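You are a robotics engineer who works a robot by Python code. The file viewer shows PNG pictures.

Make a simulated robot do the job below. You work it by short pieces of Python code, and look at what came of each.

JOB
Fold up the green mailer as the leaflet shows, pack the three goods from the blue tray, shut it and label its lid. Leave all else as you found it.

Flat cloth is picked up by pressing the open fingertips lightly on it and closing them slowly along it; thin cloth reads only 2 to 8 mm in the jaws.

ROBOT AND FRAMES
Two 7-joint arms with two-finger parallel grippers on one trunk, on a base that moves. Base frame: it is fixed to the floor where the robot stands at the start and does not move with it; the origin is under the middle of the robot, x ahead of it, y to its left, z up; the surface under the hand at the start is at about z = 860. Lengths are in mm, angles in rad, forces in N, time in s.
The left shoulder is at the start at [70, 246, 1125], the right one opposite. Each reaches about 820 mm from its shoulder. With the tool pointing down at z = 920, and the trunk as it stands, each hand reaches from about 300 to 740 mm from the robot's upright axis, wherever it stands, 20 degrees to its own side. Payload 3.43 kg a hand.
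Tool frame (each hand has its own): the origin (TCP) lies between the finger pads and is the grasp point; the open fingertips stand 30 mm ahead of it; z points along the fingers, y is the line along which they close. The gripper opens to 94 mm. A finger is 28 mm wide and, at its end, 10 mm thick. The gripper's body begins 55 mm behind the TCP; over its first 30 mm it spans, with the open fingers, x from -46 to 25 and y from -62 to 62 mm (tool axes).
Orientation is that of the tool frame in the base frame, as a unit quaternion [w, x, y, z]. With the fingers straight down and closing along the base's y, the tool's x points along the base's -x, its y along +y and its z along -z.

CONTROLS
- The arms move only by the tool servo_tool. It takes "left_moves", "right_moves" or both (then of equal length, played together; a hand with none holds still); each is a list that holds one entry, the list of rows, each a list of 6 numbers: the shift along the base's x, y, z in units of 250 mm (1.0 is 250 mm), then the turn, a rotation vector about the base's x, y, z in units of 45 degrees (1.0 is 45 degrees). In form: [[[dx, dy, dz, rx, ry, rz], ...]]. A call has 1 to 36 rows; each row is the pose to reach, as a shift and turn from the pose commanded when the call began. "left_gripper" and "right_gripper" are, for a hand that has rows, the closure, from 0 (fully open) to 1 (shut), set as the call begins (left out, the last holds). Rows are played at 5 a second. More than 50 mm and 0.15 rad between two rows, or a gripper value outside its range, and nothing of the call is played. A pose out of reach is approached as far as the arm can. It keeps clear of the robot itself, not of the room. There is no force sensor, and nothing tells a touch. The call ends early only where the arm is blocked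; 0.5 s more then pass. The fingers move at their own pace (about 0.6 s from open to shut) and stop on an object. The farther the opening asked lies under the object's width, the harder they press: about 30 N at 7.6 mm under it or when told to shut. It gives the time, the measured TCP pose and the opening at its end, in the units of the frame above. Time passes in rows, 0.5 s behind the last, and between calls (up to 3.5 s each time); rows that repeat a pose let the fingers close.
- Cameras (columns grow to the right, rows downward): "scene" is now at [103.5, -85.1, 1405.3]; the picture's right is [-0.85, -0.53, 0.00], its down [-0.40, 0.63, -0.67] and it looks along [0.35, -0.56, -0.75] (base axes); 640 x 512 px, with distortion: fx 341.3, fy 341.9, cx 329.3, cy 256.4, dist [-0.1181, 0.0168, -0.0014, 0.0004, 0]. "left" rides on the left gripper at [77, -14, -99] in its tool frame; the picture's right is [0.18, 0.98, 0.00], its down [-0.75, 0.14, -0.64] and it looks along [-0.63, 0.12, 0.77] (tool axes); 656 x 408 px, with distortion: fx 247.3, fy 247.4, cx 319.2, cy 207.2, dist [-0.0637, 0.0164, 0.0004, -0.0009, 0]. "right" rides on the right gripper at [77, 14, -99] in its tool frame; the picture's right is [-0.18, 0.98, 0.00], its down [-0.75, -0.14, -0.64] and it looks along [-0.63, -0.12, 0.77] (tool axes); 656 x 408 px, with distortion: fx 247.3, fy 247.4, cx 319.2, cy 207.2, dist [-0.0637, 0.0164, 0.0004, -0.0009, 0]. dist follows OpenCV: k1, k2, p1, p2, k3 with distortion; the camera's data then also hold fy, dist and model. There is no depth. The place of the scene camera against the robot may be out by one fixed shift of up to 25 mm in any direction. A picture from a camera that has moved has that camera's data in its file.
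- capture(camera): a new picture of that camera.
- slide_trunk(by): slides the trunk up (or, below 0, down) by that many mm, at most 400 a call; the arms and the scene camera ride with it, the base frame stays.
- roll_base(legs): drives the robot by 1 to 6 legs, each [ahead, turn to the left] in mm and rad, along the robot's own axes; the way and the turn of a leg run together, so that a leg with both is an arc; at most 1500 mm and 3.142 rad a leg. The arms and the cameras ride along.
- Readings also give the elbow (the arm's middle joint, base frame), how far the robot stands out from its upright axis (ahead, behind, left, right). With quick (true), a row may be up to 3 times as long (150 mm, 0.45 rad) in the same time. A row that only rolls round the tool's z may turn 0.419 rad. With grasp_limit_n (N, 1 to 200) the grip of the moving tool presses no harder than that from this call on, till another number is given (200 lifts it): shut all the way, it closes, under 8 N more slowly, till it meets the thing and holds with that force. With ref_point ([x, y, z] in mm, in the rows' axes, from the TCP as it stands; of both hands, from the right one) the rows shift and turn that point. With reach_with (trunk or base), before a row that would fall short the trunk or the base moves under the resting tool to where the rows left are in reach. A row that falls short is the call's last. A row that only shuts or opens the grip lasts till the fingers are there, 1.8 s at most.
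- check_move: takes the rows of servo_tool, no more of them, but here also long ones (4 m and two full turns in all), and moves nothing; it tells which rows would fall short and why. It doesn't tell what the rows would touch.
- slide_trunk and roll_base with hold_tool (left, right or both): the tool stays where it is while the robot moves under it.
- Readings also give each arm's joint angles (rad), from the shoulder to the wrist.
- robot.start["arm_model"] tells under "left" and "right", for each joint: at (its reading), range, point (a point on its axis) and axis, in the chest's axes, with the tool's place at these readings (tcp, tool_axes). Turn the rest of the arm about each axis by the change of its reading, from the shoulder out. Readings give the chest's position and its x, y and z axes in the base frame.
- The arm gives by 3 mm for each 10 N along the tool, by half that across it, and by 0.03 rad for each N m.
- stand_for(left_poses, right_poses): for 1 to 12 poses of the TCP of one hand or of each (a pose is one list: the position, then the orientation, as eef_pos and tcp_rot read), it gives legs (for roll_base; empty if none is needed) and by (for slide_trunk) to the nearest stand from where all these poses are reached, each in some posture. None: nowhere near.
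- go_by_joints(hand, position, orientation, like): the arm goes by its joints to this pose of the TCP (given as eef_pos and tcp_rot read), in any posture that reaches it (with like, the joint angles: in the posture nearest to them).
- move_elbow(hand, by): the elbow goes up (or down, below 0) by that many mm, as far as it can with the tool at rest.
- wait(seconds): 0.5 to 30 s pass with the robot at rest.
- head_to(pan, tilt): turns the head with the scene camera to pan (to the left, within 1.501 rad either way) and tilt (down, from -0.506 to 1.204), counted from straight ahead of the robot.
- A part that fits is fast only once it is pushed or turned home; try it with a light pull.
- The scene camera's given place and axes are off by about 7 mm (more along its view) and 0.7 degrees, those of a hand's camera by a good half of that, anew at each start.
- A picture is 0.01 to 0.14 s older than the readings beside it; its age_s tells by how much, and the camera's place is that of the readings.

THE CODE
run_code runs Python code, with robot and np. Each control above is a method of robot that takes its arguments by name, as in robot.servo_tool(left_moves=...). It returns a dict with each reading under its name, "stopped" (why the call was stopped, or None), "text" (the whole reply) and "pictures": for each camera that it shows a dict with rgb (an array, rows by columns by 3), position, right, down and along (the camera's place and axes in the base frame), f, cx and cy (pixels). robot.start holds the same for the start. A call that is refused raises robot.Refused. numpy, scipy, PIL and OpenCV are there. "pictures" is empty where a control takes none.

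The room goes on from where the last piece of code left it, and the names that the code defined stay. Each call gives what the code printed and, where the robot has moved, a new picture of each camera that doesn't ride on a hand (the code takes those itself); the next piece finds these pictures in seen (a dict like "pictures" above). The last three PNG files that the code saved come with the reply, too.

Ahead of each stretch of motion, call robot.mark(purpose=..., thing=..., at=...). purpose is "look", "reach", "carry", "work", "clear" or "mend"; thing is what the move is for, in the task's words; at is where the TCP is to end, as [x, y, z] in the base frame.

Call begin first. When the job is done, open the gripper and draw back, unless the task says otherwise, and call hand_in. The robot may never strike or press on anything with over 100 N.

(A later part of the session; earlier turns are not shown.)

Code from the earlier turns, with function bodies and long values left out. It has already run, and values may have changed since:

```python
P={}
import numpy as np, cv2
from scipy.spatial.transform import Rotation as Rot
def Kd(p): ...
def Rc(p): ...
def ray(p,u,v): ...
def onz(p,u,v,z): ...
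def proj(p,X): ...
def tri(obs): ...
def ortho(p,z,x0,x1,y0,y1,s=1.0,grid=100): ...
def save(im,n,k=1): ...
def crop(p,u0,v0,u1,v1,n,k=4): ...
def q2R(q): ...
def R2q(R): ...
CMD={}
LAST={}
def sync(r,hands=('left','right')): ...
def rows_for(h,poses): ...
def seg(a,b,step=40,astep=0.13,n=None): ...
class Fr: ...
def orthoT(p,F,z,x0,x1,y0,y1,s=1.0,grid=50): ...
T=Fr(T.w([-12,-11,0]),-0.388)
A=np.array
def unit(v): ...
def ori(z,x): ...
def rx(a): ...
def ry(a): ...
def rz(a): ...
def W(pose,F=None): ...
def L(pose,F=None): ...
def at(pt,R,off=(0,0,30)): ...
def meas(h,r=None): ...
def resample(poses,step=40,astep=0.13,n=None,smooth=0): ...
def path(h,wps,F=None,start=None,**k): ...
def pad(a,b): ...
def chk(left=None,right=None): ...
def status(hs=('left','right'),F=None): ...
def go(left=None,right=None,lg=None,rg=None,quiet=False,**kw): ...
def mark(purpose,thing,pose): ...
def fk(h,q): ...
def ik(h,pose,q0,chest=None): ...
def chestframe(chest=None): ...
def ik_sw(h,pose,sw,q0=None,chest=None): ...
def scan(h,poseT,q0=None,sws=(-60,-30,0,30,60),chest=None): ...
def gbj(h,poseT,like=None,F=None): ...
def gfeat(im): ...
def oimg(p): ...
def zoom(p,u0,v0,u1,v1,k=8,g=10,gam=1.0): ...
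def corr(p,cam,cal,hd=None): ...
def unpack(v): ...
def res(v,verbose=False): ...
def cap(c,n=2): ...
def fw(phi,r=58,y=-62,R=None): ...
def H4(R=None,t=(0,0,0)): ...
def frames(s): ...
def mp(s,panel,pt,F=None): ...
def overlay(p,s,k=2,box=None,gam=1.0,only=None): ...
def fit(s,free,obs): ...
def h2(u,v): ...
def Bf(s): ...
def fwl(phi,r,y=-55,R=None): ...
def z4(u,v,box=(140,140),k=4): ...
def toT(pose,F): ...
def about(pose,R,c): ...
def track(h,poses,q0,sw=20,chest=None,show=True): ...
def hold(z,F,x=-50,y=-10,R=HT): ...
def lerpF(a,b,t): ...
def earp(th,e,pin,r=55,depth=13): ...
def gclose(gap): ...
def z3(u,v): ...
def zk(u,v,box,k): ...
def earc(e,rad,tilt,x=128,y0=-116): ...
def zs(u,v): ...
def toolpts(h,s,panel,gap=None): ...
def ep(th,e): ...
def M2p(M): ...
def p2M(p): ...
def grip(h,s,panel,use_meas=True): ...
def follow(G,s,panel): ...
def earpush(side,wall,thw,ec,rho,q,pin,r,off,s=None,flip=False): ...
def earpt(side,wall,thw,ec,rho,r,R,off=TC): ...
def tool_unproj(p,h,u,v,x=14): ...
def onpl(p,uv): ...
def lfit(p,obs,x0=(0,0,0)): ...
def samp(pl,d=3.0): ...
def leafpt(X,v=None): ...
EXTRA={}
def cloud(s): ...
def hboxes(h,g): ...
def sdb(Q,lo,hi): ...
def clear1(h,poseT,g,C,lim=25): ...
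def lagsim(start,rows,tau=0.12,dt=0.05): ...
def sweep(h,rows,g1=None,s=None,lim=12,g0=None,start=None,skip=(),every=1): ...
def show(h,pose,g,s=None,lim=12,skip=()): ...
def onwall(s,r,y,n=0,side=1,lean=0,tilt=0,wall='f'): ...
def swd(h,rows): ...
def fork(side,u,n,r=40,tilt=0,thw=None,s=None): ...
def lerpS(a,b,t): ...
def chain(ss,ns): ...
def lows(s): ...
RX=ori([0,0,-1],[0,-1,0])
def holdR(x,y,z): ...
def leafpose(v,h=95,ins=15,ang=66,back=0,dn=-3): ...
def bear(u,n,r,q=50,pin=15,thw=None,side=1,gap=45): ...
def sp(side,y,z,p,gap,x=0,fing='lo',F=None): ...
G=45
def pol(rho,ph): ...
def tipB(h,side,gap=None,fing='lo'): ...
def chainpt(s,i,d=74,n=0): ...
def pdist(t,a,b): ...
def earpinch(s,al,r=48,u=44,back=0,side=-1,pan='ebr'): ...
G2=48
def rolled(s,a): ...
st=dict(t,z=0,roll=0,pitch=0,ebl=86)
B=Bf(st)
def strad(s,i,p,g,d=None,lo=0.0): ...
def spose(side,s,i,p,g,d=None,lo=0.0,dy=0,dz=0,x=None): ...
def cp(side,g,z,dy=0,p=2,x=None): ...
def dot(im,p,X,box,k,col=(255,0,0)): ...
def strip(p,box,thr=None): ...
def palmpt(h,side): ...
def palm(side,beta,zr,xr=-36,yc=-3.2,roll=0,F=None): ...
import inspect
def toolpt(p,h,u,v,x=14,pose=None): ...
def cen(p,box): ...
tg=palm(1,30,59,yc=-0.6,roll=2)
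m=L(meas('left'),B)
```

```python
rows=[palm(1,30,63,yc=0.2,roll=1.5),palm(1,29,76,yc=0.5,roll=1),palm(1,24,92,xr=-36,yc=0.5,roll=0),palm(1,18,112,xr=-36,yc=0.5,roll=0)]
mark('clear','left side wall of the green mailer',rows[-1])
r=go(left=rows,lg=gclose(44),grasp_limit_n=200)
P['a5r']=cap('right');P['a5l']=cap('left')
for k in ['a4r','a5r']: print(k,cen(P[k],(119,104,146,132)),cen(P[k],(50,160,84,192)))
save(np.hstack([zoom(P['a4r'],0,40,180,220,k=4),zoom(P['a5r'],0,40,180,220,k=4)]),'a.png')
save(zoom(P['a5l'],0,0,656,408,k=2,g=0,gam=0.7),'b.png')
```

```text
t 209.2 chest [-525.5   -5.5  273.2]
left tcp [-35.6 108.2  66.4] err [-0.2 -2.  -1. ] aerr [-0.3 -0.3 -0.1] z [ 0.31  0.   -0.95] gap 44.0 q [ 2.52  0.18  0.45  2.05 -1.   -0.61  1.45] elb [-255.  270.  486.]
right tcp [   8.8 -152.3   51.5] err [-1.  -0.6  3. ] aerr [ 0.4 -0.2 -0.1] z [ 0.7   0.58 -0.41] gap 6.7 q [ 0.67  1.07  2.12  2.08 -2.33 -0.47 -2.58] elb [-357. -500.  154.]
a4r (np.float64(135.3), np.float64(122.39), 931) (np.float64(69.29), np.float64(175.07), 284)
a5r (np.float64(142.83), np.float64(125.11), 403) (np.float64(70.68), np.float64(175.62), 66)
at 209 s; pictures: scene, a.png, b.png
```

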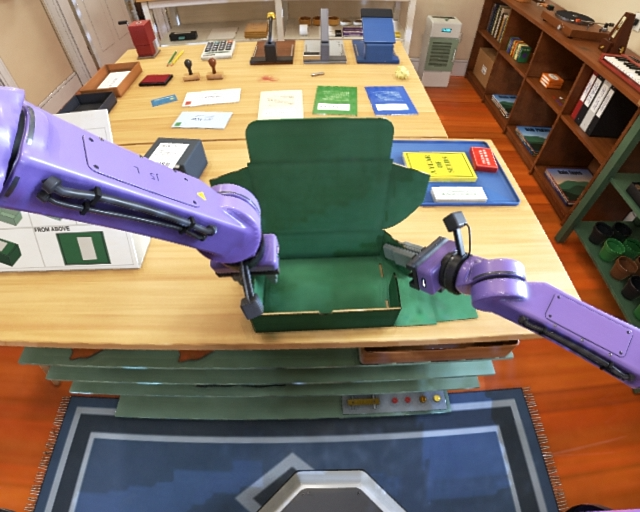

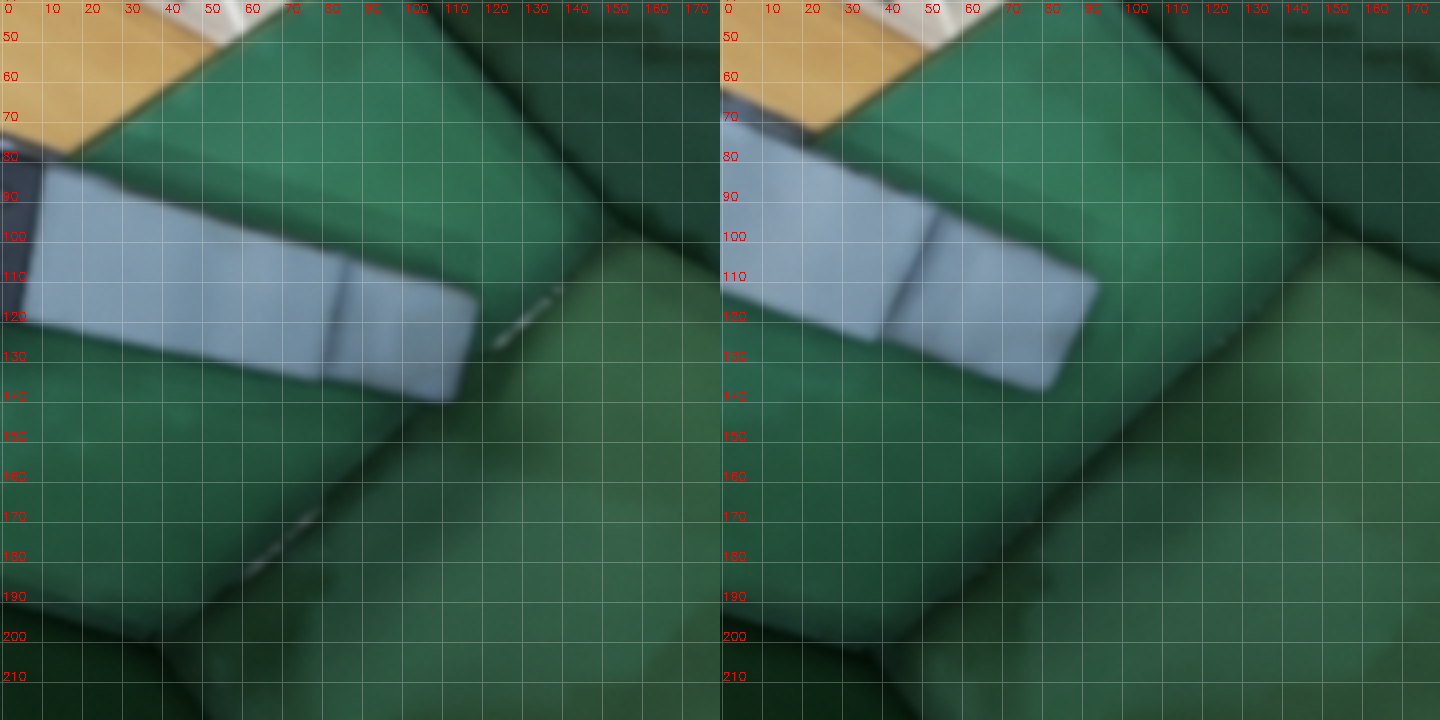

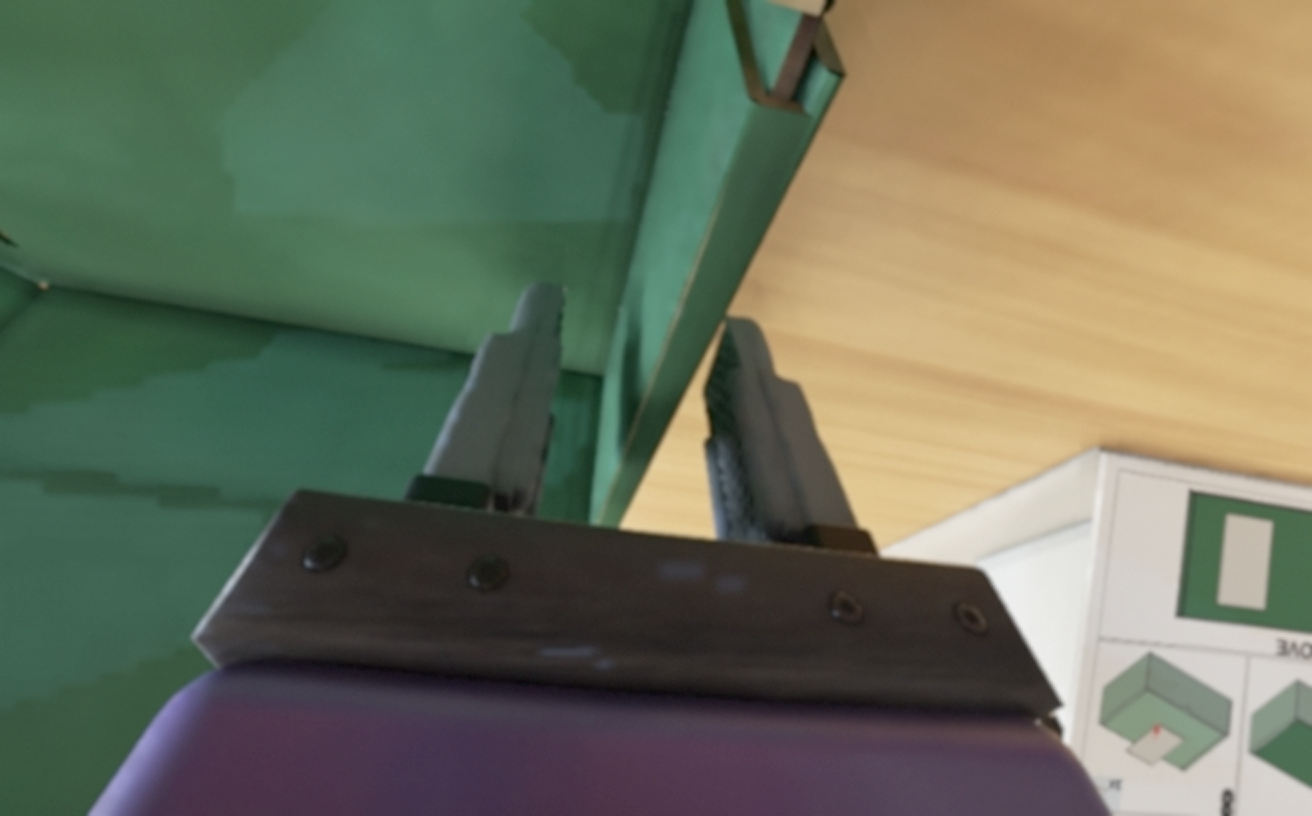

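```python
print(RX.as_matrix().round(2))
st.update(sl=90,il=180,ebl=90,efl=90,f=82.5)
P['a5s']=cap('scene')
save(overlay(P['a5s'],st,k=4,box=(200,100,500,350),gam=0.7),'a.png')
save(overlay(P['a5r'],st,k=2,gam=0.7),'b.png')
save(overlay(P['a5l'],st,k=2,gam=0.7),'c.png')
```

```text
[[ 0. -1.  0.]
 [-1.  0.  0.]
 [ 0. -0. -1.]]
at 209 s; pictures: a.png, b.png, c.png
```

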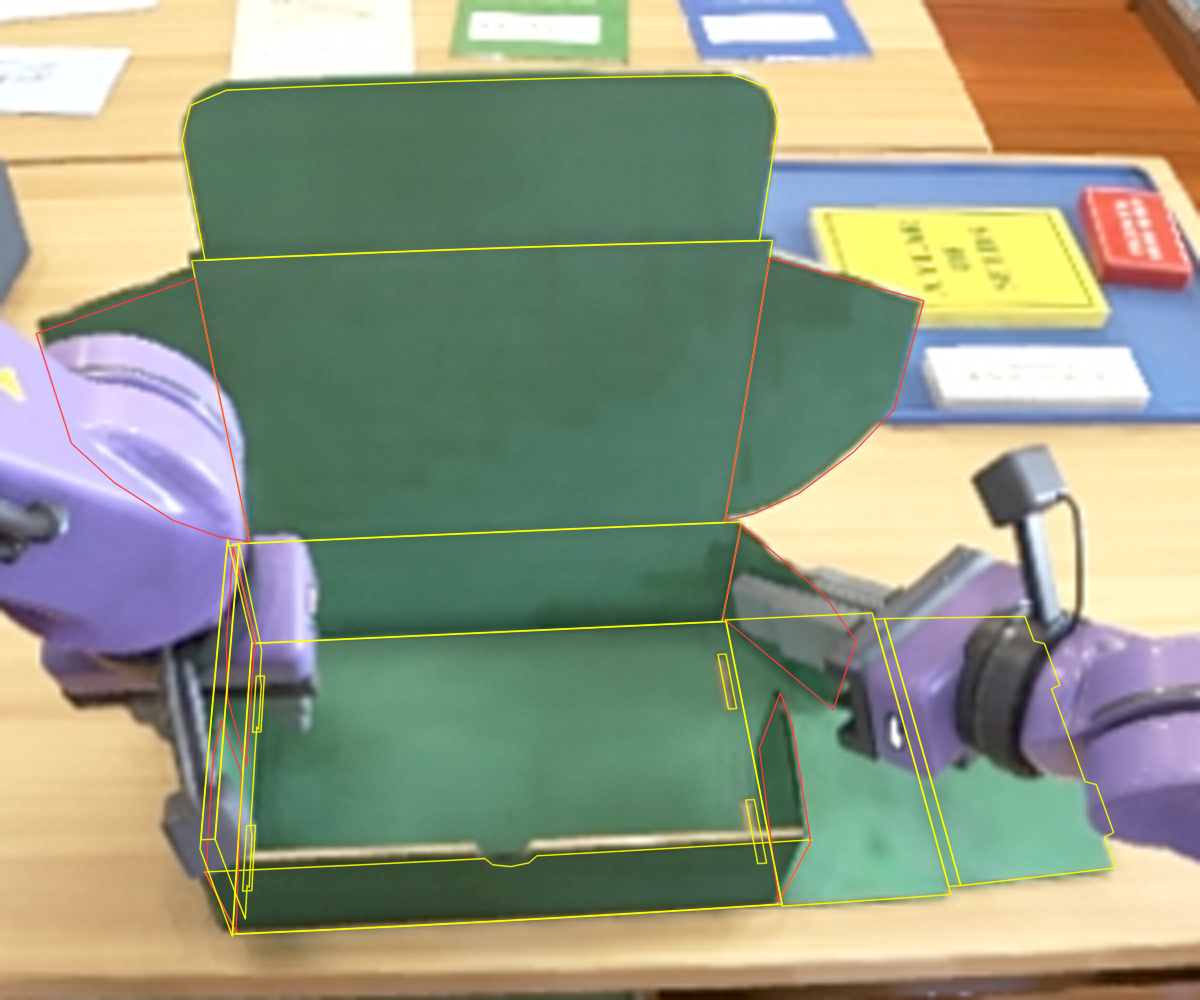

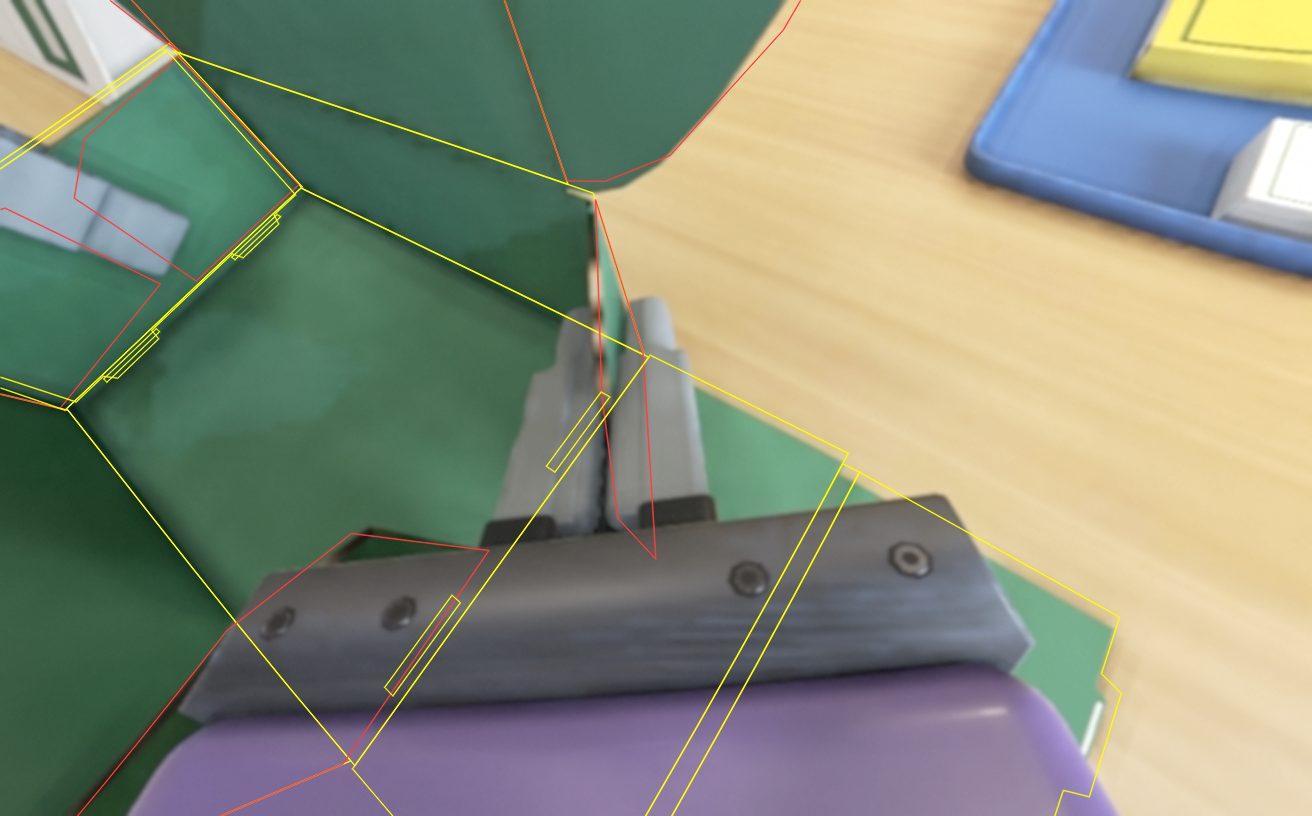

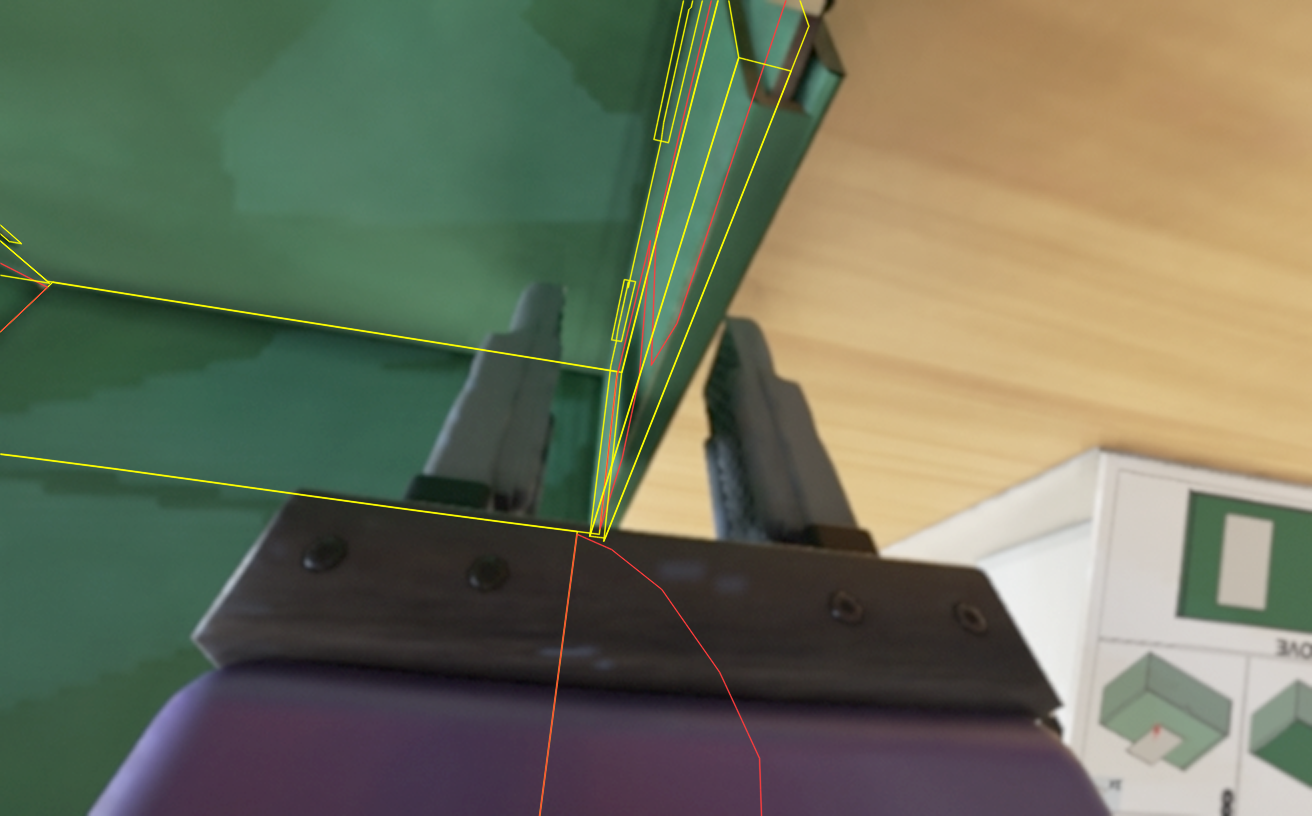

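```python
bx4=(200,100)
obs=[(P['a5s'],'ir',(-73,-74),z4(1112,866,bx4,4)),(P['a5s'],'sr',(-80,-76),z4(948,893,bx4,4)),(P['a5s'],'f',(-74,-117),z4(804,832,bx4,4)),(P['a5s'],'f',(-64,0),z4(504,858,bx4,4)),
     (P['a5s'],'dl',(124,66),z4(40,322,bx4,4)),(P['a5s'],'dr',(124,-66),z4(921,297,bx4,4)),(P['a5s'],'lid',(154,109),z4(192,252,bx4,4)),(P['a5s'],'lid',(154,-109),z4(771,236,bx4,4)),
     (P['a5r'],'ir',(73,-74),h2(1112,628)),(P['a5r'],'sr',(80,-76),h2(841,462)),(P['a5l'],'base',(79,-119),h2(44,286))]
st=fit(st,['x','y','yaw','f','b','lid'],obs); B=Bf(st)
def holdL(x,y,z,yaw=-20,lean=0): return W(at([x,y,z],rz(yaw)*rx(-lean)*ori([0,0,-1],[-1,0,0]),(0,0,30)),B)
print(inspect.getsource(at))
c=L(CMD['left'],B)
way=[CMD['left'],W((c[0]+[-8,0,52],ry(-8)*ori([0,0,-1],[-1,0,0])),B),holdL(-8,108,108,-4),holdL(-8,66,106,-15),holdL(-6,55,70),holdL(-5,55,18)]
rows=resample(way,step=36,astep=0.12,smooth=1)+[holdL(-5,55,4),holdL(-5,55,-5)]
sweep('left',rows,44,lim=14); print(swd('left',rows)); chk(left=rows)
```

```text
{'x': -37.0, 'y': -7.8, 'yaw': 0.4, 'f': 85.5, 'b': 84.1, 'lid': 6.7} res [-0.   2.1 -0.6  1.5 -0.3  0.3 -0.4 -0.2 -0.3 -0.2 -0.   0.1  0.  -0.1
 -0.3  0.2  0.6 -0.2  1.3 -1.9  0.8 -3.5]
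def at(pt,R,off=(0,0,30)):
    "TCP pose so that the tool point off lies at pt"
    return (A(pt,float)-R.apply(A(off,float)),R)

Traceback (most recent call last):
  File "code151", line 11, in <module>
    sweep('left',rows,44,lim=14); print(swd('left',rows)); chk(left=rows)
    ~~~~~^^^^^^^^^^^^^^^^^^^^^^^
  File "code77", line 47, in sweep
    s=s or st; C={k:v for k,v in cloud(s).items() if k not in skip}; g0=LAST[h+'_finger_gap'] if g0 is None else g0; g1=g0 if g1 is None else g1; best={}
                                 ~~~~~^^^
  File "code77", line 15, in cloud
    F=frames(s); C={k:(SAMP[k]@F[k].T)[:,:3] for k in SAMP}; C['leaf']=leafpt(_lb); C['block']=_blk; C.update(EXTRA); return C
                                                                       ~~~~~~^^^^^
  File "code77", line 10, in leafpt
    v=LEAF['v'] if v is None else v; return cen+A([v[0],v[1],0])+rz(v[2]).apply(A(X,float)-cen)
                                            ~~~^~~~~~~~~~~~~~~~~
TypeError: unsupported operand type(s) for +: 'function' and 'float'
at 209 s; pictures: none, as the robot has not moved
```

```python
cen=A([128,563,0])
st.update(b=90,lid=0)
st=fit(st,['x','y','yaw','f','lid'],obs); B=Bf(st)
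way=[CMD['left'],W((L(CMD['left'],B)[0]+[-8,0,52],ry(-8)*ori([0,0,-1],[-1,0,0])),B),holdL(-8,108,108,-4),holdL(-8,66,106,-15),holdL(-6,55,70),holdL(-5,55,18)]
rows=resample(way,step=36,astep=0.12,smooth=1)+[holdL(-5,55,4),holdL(-5,55,-5)]
sweep('left',rows,44,lim=14); print(swd('left',rows)); chk(left=rows)
print(hboxes('left',44))
```

```text
{'x': -36.9, 'y': -7.8, 'yaw': 0.4, 'f': 85.5, 'lid': -2.2} res [-0.   2.1 -0.6  1.5 -0.3  0.3 -0.4 -0.2 -0.5  0.2  0.2  0.4  0.  -0.4
 -0.3 -0.1  0.6 -0.2  1.3 -1.9  0.8 -3.5]
left 9 rows: f-/table -4.8[12.0], f+/table -4.8[12.0], f-/base -4.6[10.5], f+/base -4.6[12.0], body/sl 1.7[12.0], body/gl 1.7[12.0], body/il 1.7[12.0], body/ebl 11.3[12.0], body/efl 13.9[12.0]
[398, 417, 435, 446, 452, 454, 455, 457, 457]
every row is in reach
{'f+': [((-14, 22.0, 1), (14, 32.0, 29)), ((-14, 22.0, -55), (14, 36.0, 1))], 'f-': [((-14, -32.0, 1), (14, -22.0, 29)), ((-14, -36.0, -55), (14, -22.0, 1))], 'body': [((-46, -62, -85), (25, 62, -55)), ((-46, -48, -150), (40, 48, -85))], 'cam': [((58, -36, -125), (103, 8, -80)), ((30, -22, -150), (75, -6, -110))], 'wrist': [((-50, -50, -245), (50, 50, -150))]}
at 209 s; pictures: scene
```

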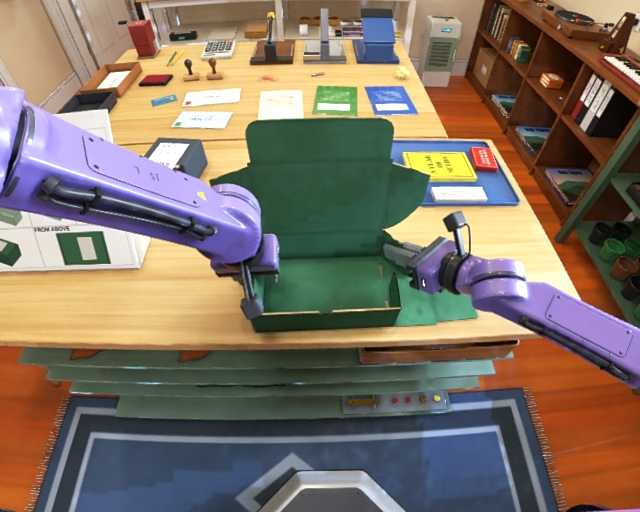

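```python
mark('reach','floor of the green mailer, to hold it down',rows[-1])
go(left=rows); status(F=B)
P['a6l']=cap('left')
save(overlay(P['a6l'],st,k=2,gam=0.7),'a.png')
c=CMD['right']; z=c[1].apply([0,0,1])
r1=(c[0]-z*35,c[1]); r2=(c[0]-z*75+A([0,0,8.]),c[1])
pre=sp(-1,163,28,4.5,G)
cB=L(r2,B); preB=L(pre,B)
Rd=ori([0,0.08,-1],[0.72,0.57,0])
for sgn in (1,-1):
    tot=np.degrees(np.arctan2(0.57,0.72)); ang=(180-tot) if sgn>0 else -(180+tot)
    mids=[W((cB[0]+(preB[0]+[0,0,45]-cB[0])*t+A([0,0,35*np.sin(np.pi*t)]),rz(ang*t)*Rot.from_rotvec((Rd*cB[1].inv()).as_rotvec()*min(1,t*1.3))*cB[1]),B) for t in (0.2,0.4,0.6,0.8,1.0)]
    rows=resample([c,r1,r2]+mids+[pre],step=40,astep=0.145,smooth=1)
    print(sgn,len(rows)); sweep('right',rows,G,lim=14,skip=('ebr',)); chk(right=rows)
    if sgn>0: rowsP=rows
```

```text
t 211.5 chest [-527.7   -5.2  273.5]
left tcp [-42.3  47.2  33.2] err [-0.   0.   8.2] aerr [-0.1 -0.2  0. ] z [ 0. -0. -1.] gap 44.0 q [ 2.18  0.2   0.7   1.72 -0.64 -1.03  0.98] elb [-197.  269.  414.]
right tcp [   8.3 -152.4   51.5] err [-1.5 -0.6  3. ] aerr [ 0.3 -0.3 -0.3] z [ 0.71  0.58 -0.41] gap 6.7 q [ 0.66  1.07  2.12  2.07 -2.34 -0.47 -2.58] elb [-357. -500.  154.]
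left tcp [-5.  55.  33.2] err [-0.   0.   8.2] aerr [-0.1 -0.2  0. ] z [ 0. -0. -1.] gap 44.0 q [ 2.18  0.2   0.7   1.72 -0.64 -1.03  0.98] elb [-158.  278.  414.]
right tcp [  44.3 -144.9   51.5] err [-1.5 -0.6  3. ] aerr [ 0.3 -0.3 -0.3] z [ 0.71  0.58 -0.41] gap 6.7 q [ 0.66  1.07  2.12  2.07 -2.34 -0.47 -2.58] elb [-323. -490.  154.]
1 22
right 22 rows: body/efr 8.7[0.2], f+/b 12.2[0.2], f-/b 12.3[0.2]
right hand would fall short: row 14, 15, 16, 17, 18, 19, 20, 21, 22 (row 14: joint 5, 7 at its end (1 is at the shoulder); short by 5.0 mm and 0.175 rad; another posture of the arm reaches the last pose; with reach_with the robot looks for a place from which the rows are in reach)
-1 30
right 30 rows: body/efr 8.8[0.2], f+/b 12.2[0.2], f-/b 12.3[0.2]
right hand would fall short: row 25, 26, 27, 28, 29, 30 (row 25: joint 5, 7 at its end (1 is at the shoulder); short by 3.0 mm and 1.937 rad; another posture of the arm reaches the last pose; with reach_with the robot looks for a place from which the rows are in reach)
at 211 s; pictures: scene, a.png
```

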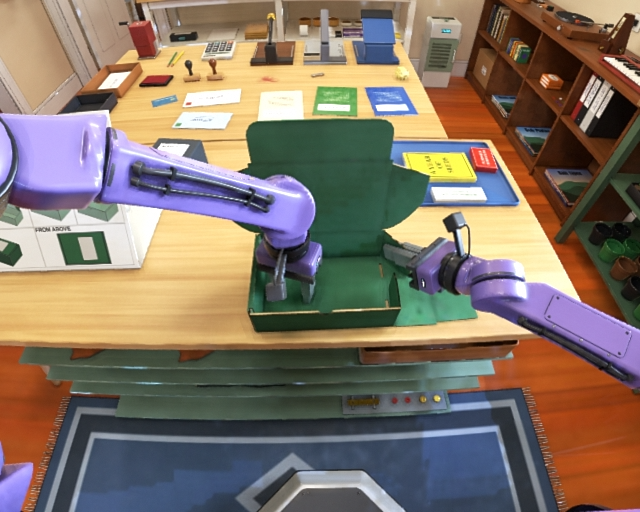

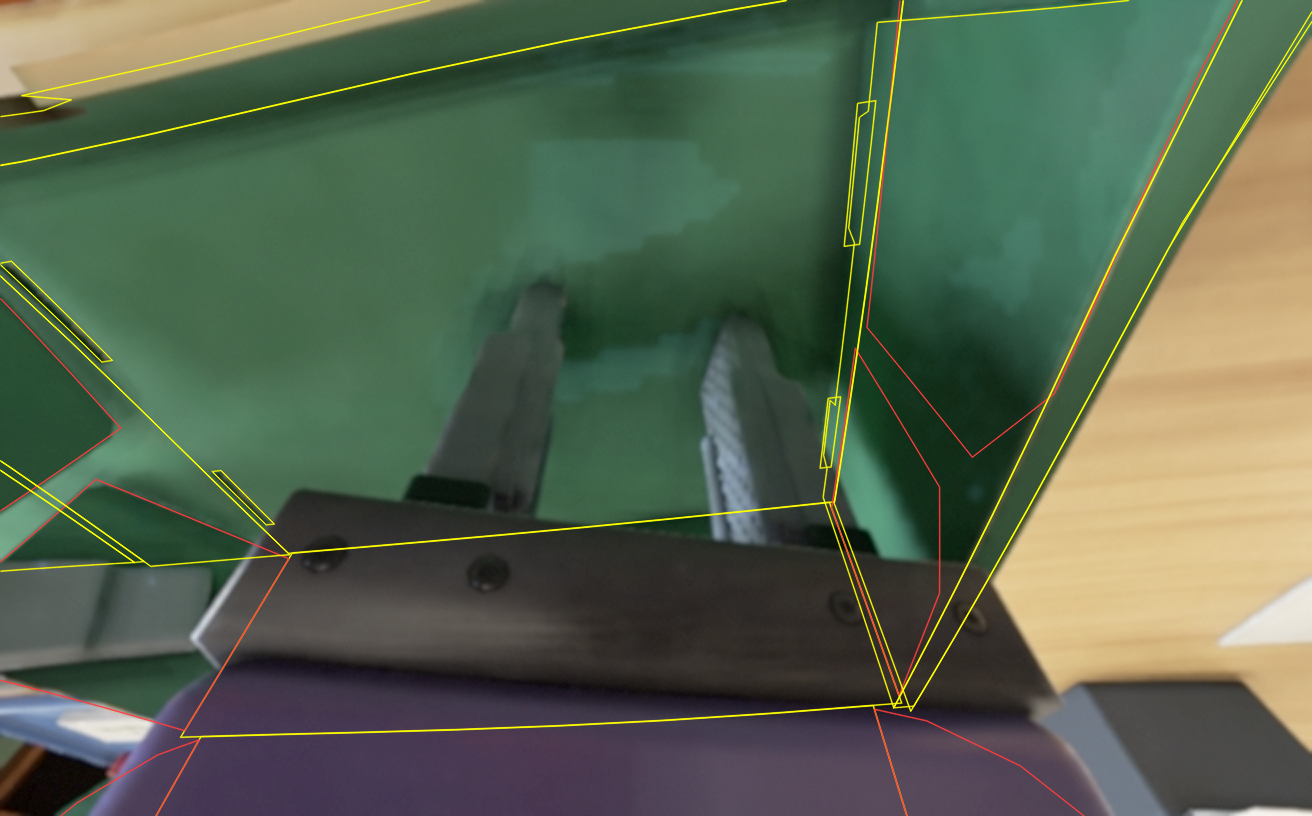

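```python
c=CMD['right']; z=c[1].apply([0,0,1])
ret=[(c[0]-z*d+A([0,0,u]),c[1]) for d,u in ((8,3),(40,4),(80,10))]+[(c[0]-z*105+T.w([0,-25,35])-T.w([0,0,0]),c[1])]
sweep('right',ret,G,lim=16,skip=('ebr',)); chk(right=ret); print(L(ret[-1],B)[0].round(), swd('right',ret))
q0,e=ik('right',ret[-1],A(LAST['right_joint angles'])); print(q0.round(2),e)
cc,CC=chestframe()
def fkw(h,q):
    a,b,pts=fk(h,q); return (CC@a+cc,Rot.from_matrix(CC@b)),[CC@p+cc for p in pts]
endp=sp(-1,166,85,4.5,G)
for sw in (20,40,60):
    q1,e,e2,el=ik_sw('right',endp,sw,A([2.2,0.3,-0.7,2.0,0.6,-1.0,-1.0])); print('sw',sw,q1.round(2),round(e,1),el.round())
    C=cloud(st); out=[]
    for t in np.linspace(0,1,11):
        p,pts=fkw('right',q0+(q1-q0)*t); d=clear1('right',L(p),G,C,40)
        out.append((L(p,B)[0].round().astype(int).tolist(),round(min(d.values())) if d else None))
    print(out)
# postures along the whole recipe
q=ik_sw('right',endp,40,A([2.2,0.3,-0.7,2.0,0.6,-1.0,-1.0]))[0]
for nm,p in (('edge',sp(-1,150,0,4.5,G)),('i42',sp(-1,*chainpt(0,42,68),40,G)),('i63',sp(-1,*chainpt(0,63,63),75,G)),('push',sp(-1,*chainpt(77,96,55),21,G)),('strad',spose(-1,28,30,68,G2,40)),('roll',spose(-1,90,139,4,G2,None,lo=0.6)),('palm',palm(-1,30,65))):
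    q,e=ik('right',p,q); print(nm,q.round(2),round(e,1),T.l(fkw('right',q)[1][3]).round())
```

```text
right 4 rows: body/efr 8.2[0.2], f+/b 11.4[0.2], f-/b 11.5[0.2]
every row is in reach
[ -28. -230.  127.] [353, 328, 298, 281]
[ 0.71  1.64  2.19  2.37 -1.78 -0.26 -2.93] 0.008419743048169644
sw 20 [ 2.16  0.94  0.95  1.81 -0.73 -1.59  1.15] 0.0 [-306. -479.  360.]
[([-28, -230, 127], None), ([-17, -232, 114], None), ([-9, -229, 101], None), ([-4, -222, 90], None), ([-2, -215, 81], 27), ([-1, -209, 75], 21), ([-2, -208, 73], 25), ([-2, -212, 75], 36), ([-2, -223, 82], 37), ([-1, -241, 95], None), ([0, -265, 117], None)]
sw 40 [ 2.46  0.73  0.54  1.81 -0.56 -1.31  0.91] 0.0 [-309. -440.  427.]
[([-28, -230, 127], None), ([-19, -221, 113], None), ([-13, -203, 100], None), ([-11, -182, 88], 24), ([-12, -164, 77], 11), ([-15, -152, 68], 9), ([-17, -151, 61], 2), ([-17, -162, 60], 2), ([-13, -186, 67], 20), ([-6, -221, 85], 33), ([0, -265, 117], None)]
sw 60 [ 2.59  0.46  0.27  1.81 -0.27 -1.1   0.62] 0.0 [-308. -380.  478.]
[([-28, -230, 127], None), ([-21, -207, 112], None), ([-20, -174, 97], 19), ([-25, -138, 83], 3), ([-35, -110, 69], -4), ([-44, -94, 55], -7), ([-50, -96, 42], -7), ([-47, -117, 37], -7), ([-35, -155, 43], 0), ([-17, -206, 69], 30), ([0, -265, 117], None)]
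edge [ 2.26  0.67  0.53  1.81 -0.72 -1.08  0.91] 0.0 [-273. -427.  400.]
i42 [ 2.15  1.07  0.75  1.73 -0.28 -1.2   0.47] 0.0 [-331. -503.  335.]
i63 [ 1.77  1.15  0.94  1.55  0.38 -1.39  0.02] 0.0 [-332. -512.  279.]
push [ 2.44  0.27  0.58  1.76 -0.05 -0.9   0.7 ] 0.0 [-266. -322.  469.]
strad [ 1.89  1.02  0.7   1.51  0.42 -1.32 -0.1 ] 0.0 [-307. -495.  300.]
roll [ 2.45 -0.08  0.35  1.7   0.09 -0.87  0.61] 0.0 [-259. -227.  471.]
palm [ 2.34  0.2   0.54  2.04 -1.68 -0.67  2.  ] 0.0 [-244. -303.  449.]
at 211 s; pictures: scene
```

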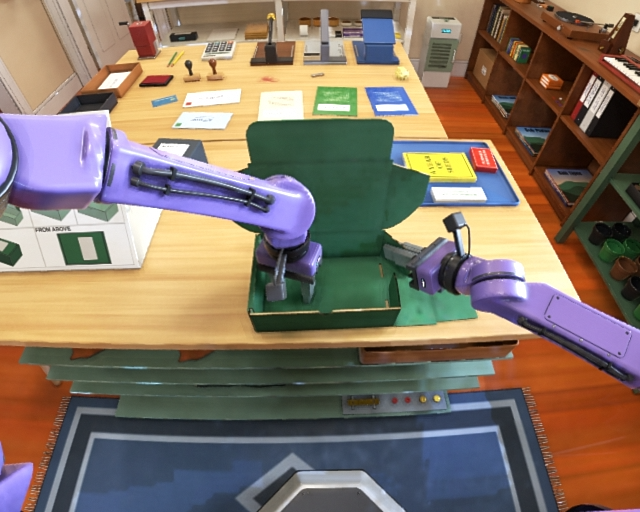

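```python
ret[-1]=(c[0]-z*100+T.w([8,-38,38])-T.w([0,0,0]),c[1])
print(swd('right',ret))
mark('clear','right back ear of the green mailer',ret[-1])
ok=go(right=ret,rg=gclose(G))
P['a7s']=cap('scene')
q0=A(LAST['right_joint angles'])
endp=sp(-1,176,92,4.5,G)
q1,e,e2,el=ik_sw('right',endp,16,A([2.16,0.94,0.95,1.81,-0.73,-1.59,1.15])); print(q1.round(2),e)
cc,CC=chestframe(); C=cloud(dict(st,ebr=70)); out=[]
for t in np.linspace(0,1,13):
    p,pts=fkw('right',q0+(q1-q0)*t); d=clear1('right',L(p),G,C,60)
    out.append((L(p,B)[0].round().astype(int).tolist(),round(min(d.values())) if d else None))
print(out)
save(overlay(P['a7s'],dict(st,ebr=80),k=4,box=(200,100,500,350),gam=0.7),'a.png')
```

```text
[353, 328, 298, 295]
Traceback (most recent call last):
  File "code159", line 4, in <module>
    ok=go(right=ret,rg=gclose(G))
  File "code9", line 64, in go
    r=robot.servo_tool(**a); LAST.update(r); LAST['_text']=r['text']
Refused: row 4 steps farther than a row can; nothing moved
at 211 s; pictures: scene
```

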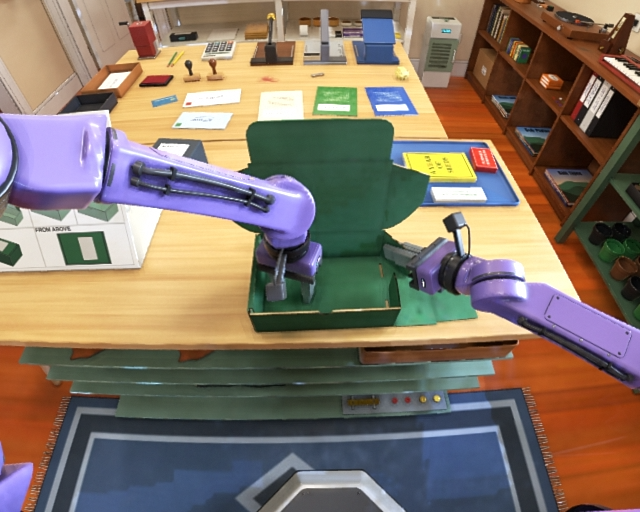

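```python
ret=ret[:3]+resample([ret[2],ret[3]],step=40)
mark('clear','right back ear of the green mailer',ret[-1])
ok=go(right=ret,rg=gclose(G))
P['a7s']=cap('scene')
q0=A(LAST['right_joint angles'])
endp=sp(-1,176,92,4.5,G)
q1,e,e2,el=ik_sw('right',endp,16,A([2.16,0.94,0.95,1.81,-0.73,-1.59,1.15])); print(q1.round(2),e)
cc,CC=chestframe(); C=cloud(dict(st,ebr=70)); out=[]
for t in np.linspace(0,1,13):
    p,pts=fkw('right',q0+(q1-q0)*t); d=clear1('right',L(p),G,C,60)
    out.append((L(p,B)[0].round().astype(int).tolist(),round(min(d.values())) if d else None))
print(out)
save(overlay(P['a7s'],dict(st,ebr=80),k=4,box=(200,100,500,350),gam=0.7),'a.png')
```

```text
t 213.6 chest [-527.7   -7.8  272.9]
left tcp [-42.3  47.1  33.1] err [ 0.  -0.1  8.1] aerr [ 0.  -0.1  0. ] z [ 0.  0. -1.] gap 44.0 q [ 2.18  0.2   0.7   1.72 -0.64 -1.03  0.97] elb [-193.  269.  413.]
right tcp [ -54.1 -248.3  126.9] err [-2.  -0.3 -0.9] aerr [ 0.4 -0.4 -0.3] z [ 0.71  0.58 -0.4 ] gap 45.3 q [ 0.34  1.65  2.54  2.33 -1.72 -0.2  -3.01] elb [-452. -544.  280.]
[ 2.1   0.99  1.05  1.8  -0.74 -1.68  1.18] 1.2038397171818197e-12
[([-18, -241, 121], None), ([-9, -250, 111], None), ([-3, -252, 100], 55), ([1, -249, 91], 43), ([4, -242, 83], 37), ([5, -234, 78], 30), ([4, -226, 74], 28), ([3, -221, 73], 31), ([1, -221, 75], 39), ([0, -225, 80], 43), ([0, -236, 89], 51), ([0, -253, 104], None), ([0, -275, 124], None)]
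at 214 s; pictures: scene, a.png
```

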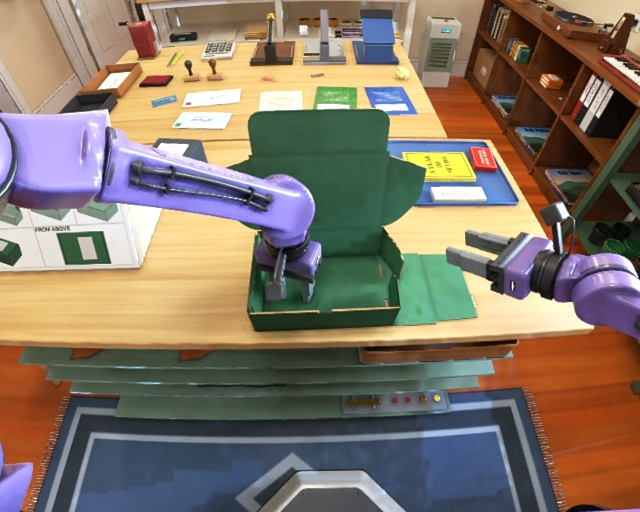

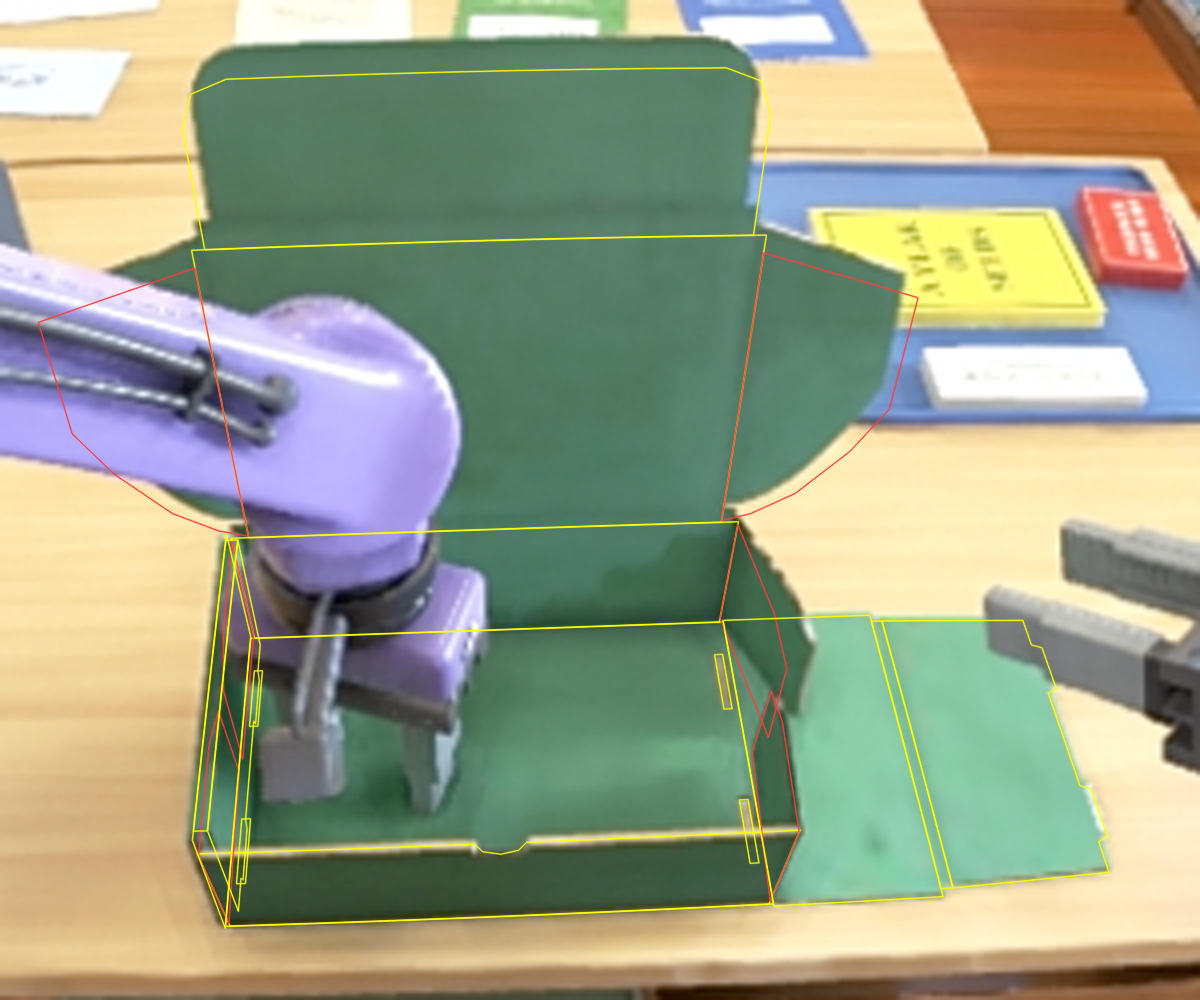

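```python
p=P['a7s']; zz=lambda u,v: z4(u,v,bx4,4)
obs=[(p,'ir',(-73,-74),zz(1108,870)),(p,'ir',(73,-74),zz(1022,620)),(p,'sr',(-80,-76),zz(942,895)),(p,'sr',(80,-76),zz(870,614)),(p,'b',(74,-117),zz(735,511)),(p,'b',(74,117),zz(232,527)),
     (p,'lid',(154,109),zz(195,222)),(p,'lid',(154,-109),zz(760,207)),(p,'dr',(124,-66),zz(904,273)),(p,'ebr',(57,-74),zz(813,640)),(p,'ebr',(3,-74),zz(803,710))]
st=fit(dict(st,ebr=70),['x','y','yaw','b','lid','ebr'],obs); B=Bf(st)
save(overlay(p,st,k=6,box=(340,180,500,340),gam=0.6),'a.png')
def handcloud(h,pose,g,d=8):
    pts=[]
    for bs in hboxes(h,g).values():
        for a,b in bs:
            ax=[np.linspace(a[i],b[i],max(2,int((b[i]-a[i])/d)+1)) for i in range(3)]
            pts.append(np.stack(np.meshgrid(*ax),-1).reshape(-1,3))
    q=L(pose); return q[0]+q[1].apply(np.vstack(pts))
LH=handcloud('left',meas('left'),44)
Rp=rx(14)*ry(-14)*ori([0,0,-1],[-1,0,0]); print(Rp.as_matrix().round(2))
def earR(th,gapn=0.0,rho=52,zt=40,dz=0):
    "left fingertip of the right hand against the outer face of the right back ear"
    t=dict(st,ebr=th); F=frames(t)['ebr']; q=(F@[zt,-rho,0,1])[:3]; n=-F[:3,2]
    RT=rz(st['yaw'])*Rp; C={'e':cloud(t)['ebr']}
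    def pose(a): return at(q+n*a+[0,0,dz*0],RT,(0,G/2+5,26))
    from scipy.optimize import brentq
    a=brentq(lambda a:min([v for (pt,k),v in clear1('right',pose(a),G,C,80).items() if k=='e' and pt[0]=='f'])-1.1-gapn,3,50)
    pp=pose(a); return W((pp[0]+[0,0,dz],pp[1]))
for th in (69,90,110,130,145,158):
    pp=earR(th); EXTRA['LH']=LH; print(th,L(pp,B)[0].round(1),end=' '); show('right',pp,G,s=dict(st,ebr=th),lim=22); EXTRA.pop('LH')
```

```text
{'x': -36.3, 'y': -7.7, 'yaw': 0.4, 'b': 84.3, 'lid': -0.8, 'ebr': 67.7} res [-0.   0.  -0.1 -0.4  0.  -0.1 -0.4 -0.1 -0.1 -0.5 -0.  -0.3  0.4  0.1
 -0.9  0.1  0.6 -0.1  1.2 -0.6 -0.8  1.8]
[[-0.97  0.    0.24]
 [ 0.06  0.97  0.23]
 [-0.23  0.24 -0.94]]
69 [  32.4 -179.    64.6] f+/ebr 1.1
90 [  25.  -157.1   65.3] f+/ebr 1.1, f+/efr 22.0
110 [  24.7 -141.3   65.4] f+/ebr 1.1, f+/efr 20.8
130 [  29.  -126.1   64.9] f+/ebr 1.1
145 [  35.4 -115.4   64.3] f+/ebr 1.1
158 [  43.  -107.4   63.5] f+/ebr 1.1, body/dr 16.7, body/lid 18.1, f-/b 19.5, f-/ebr 19.5, f+/b 19.7
at 214 s; pictures: a.png
```

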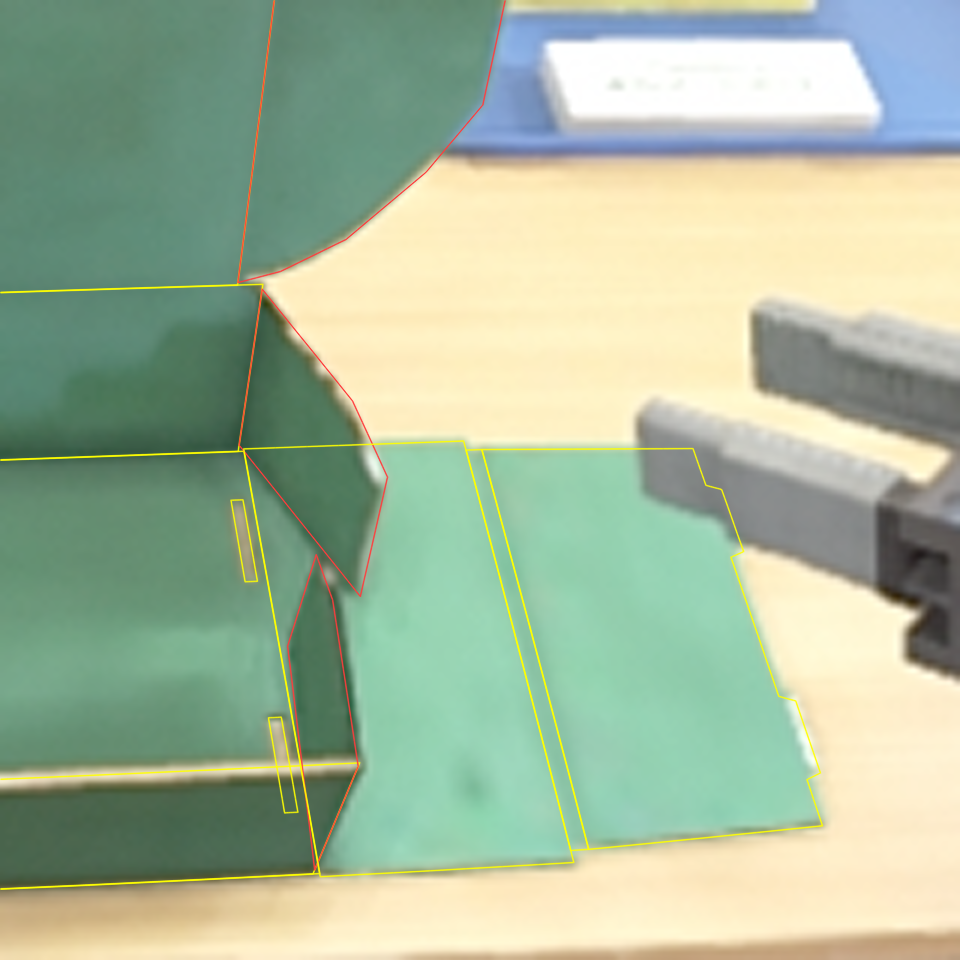

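```python
q0=A(LAST['right_joint angles']); cc,CC=chestframe(); C=cloud(st)
for pos,sw in (((15,-275,125),10),((15,-275,125),16),((15,-285,135),16),((15,-285,135),22)):
    endp=W((A(pos,float),Rp),B)
    q1,e,e2,el=ik_sw('right',endp,sw,A([2.16,0.94,0.95,1.81,-0.73,-1.59,1.15])); out=[]
    for t in np.linspace(0,1,13):
        p,pts=fkw('right',q0+(q1-q0)*t); d=clear1('right',L(p),G,C,60)
        out.append((L(p,B)[0].round().astype(int).tolist(),round(min(d.values())) if d else None))
    print(pos,sw,q1.round(2),out[2:-1])
```

```text
(15, -275, 125) 10 [ 2.04  1.16  1.13  1.92 -0.97 -1.38  1.08] [([-4, -254, 110], None), ([1, -255, 105], 57), ([5, -252, 101], 54), ([8, -248, 97], 50), ([11, -244, 95], 48), ([12, -241, 95], 51), ([14, -240, 96], 58), ([14, -243, 99], None), ([15, -249, 105], None), ([15, -260, 113], None)]
(15, -275, 125) 16 [ 2.23  1.11  0.91  1.92 -0.93 -1.28  1.03] [([-5, -250, 110], None), ([1, -247, 105], 57), ([5, -241, 100], 54), ([8, -234, 97], 49), ([10, -228, 94], 47), ([11, -223, 93], 49), ([12, -223, 94], 56), ([13, -227, 97], None), ([14, -237, 103], None), ([15, -253, 112], None)]
(15, -285, 135) 16 [ 2.27  1.12  0.89  1.91 -0.89 -1.31  1.01] [([-4, -252, 110], None), ([1, -250, 106], 58), ([6, -245, 102], 55), ([9, -239, 99], 51), ([11, -233, 97], 49), ([13, -230, 97], 53), ([14, -230, 99], None), ([14, -235, 103], None), ([15, -246, 110], None), ([15, -263, 120], None)]
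(15, -285, 135) 22 [ 2.41  1.06  0.71  1.91 -0.84 -1.22  0.94] [([-4, -246, 110], None), ([1, -240, 105], 57), ([5, -231, 101], 55), ([7, -222, 98], 50), ([9, -214, 96], 48), ([10, -209, 95], 37), ([11, -210, 96], 35), ([12, -218, 99], None), ([14, -233, 106], None), ([15, -255, 118], None)]
at 214 s; pictures: none, as the robot has not moved
```

```python
pos=A([18,-262,116.]); endp=W((pos,Rp),B)
q1,e,e2,el=ik_sw('right',endp,15,A([2.16,0.94,0.95,1.81,-0.73,-1.59,1.15]))
mark('reach','right back ear of the green mailer',earR(69,8))
gbj('right',(pos,Rp),like=q1,F=B)
app=resample([CMD['right'],earR(68,22,dz=6),earR(68,6)],step=36,smooth=1)
push=[earR(th) for th in (80,98,116,133,148,158,163)]
back=[earR(th,g) for th,g in ((150,1),(130,2),(108,3),(88,5),(80,16))]
EXTRA['LH']=LH
sweep('right',app,G,lim=20); sweep('right',push+back,G,start=app[-1],skip=('ebr',),lim=18); chk(right=app+push+back); EXTRA.pop('LH')
```

```text
None 218.8
left tcp [-42.3  47.   33.1] err [ 0.  -0.2  8.1] aerr [-0.1 -0.1  0. ] z [ 0. -0. -1.] gap 44.0 q [ 2.19  0.19  0.69  1.72 -0.63 -1.02  0.96] elb [-198.  264.  416.]
right tcp [ -16.4 -269.3  116.1] err [-0.1  0.2  0.1] aerr [ 0.  -0.   0.1] z [ 0.24  0.24 -0.94] gap 45.3 q [ 2.19  1.08  0.91  1.92 -0.97 -1.22  1.04] elb [-331. -503.  344.]
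right 3 rows: f+/ebr 7.3[6.0]
right 12 rows: body/dr 16.1[7.5], body/lid 17.6[7.5]
every row is in reach
at 219 s; pictures: scene
```

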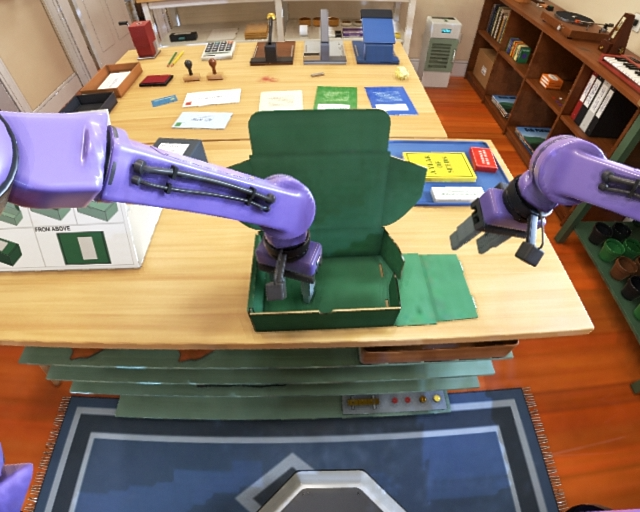

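```python
mark('work','right back ear of the green mailer',push[-1])
go(right=app+push,quiet=True)
P['a8l']=cap('left'); P['a8r']=cap('right')
go(right=back)
P['a9s']=cap('scene'); P['a9r']=cap('right')
save(overlay(P['a8r'],dict(st,ebr=163),k=2,gam=0.7),'a.png')
save(overlay(P['a9r'],dict(st,ebr=85),k=2,gam=0.7),'b.png')
```

```text
t 222.6 chest [-529.2   -6.2  273.1]
left tcp [-42.4  47.   33.1] err [-0.  -0.2  8.1] aerr [-0.1 -0.1  0. ] z [ 0. -0. -1.] gap 44.0 q [ 2.19  0.19  0.69  1.72 -0.63 -1.02  0.96] elb [-197.  264.  416.]
right tcp [  -3.7 -190.7   65.2] err [1.1 0.6 0.4] aerr [-0.1 -0.1  0.2] z [ 0.24  0.24 -0.94] gap 45.4 q [ 2.05  0.83  0.91  1.88 -1.11 -1.01  1.18] elb [-272. -458.  351.]
at 223 s; pictures: scene, a.png, b.png
```

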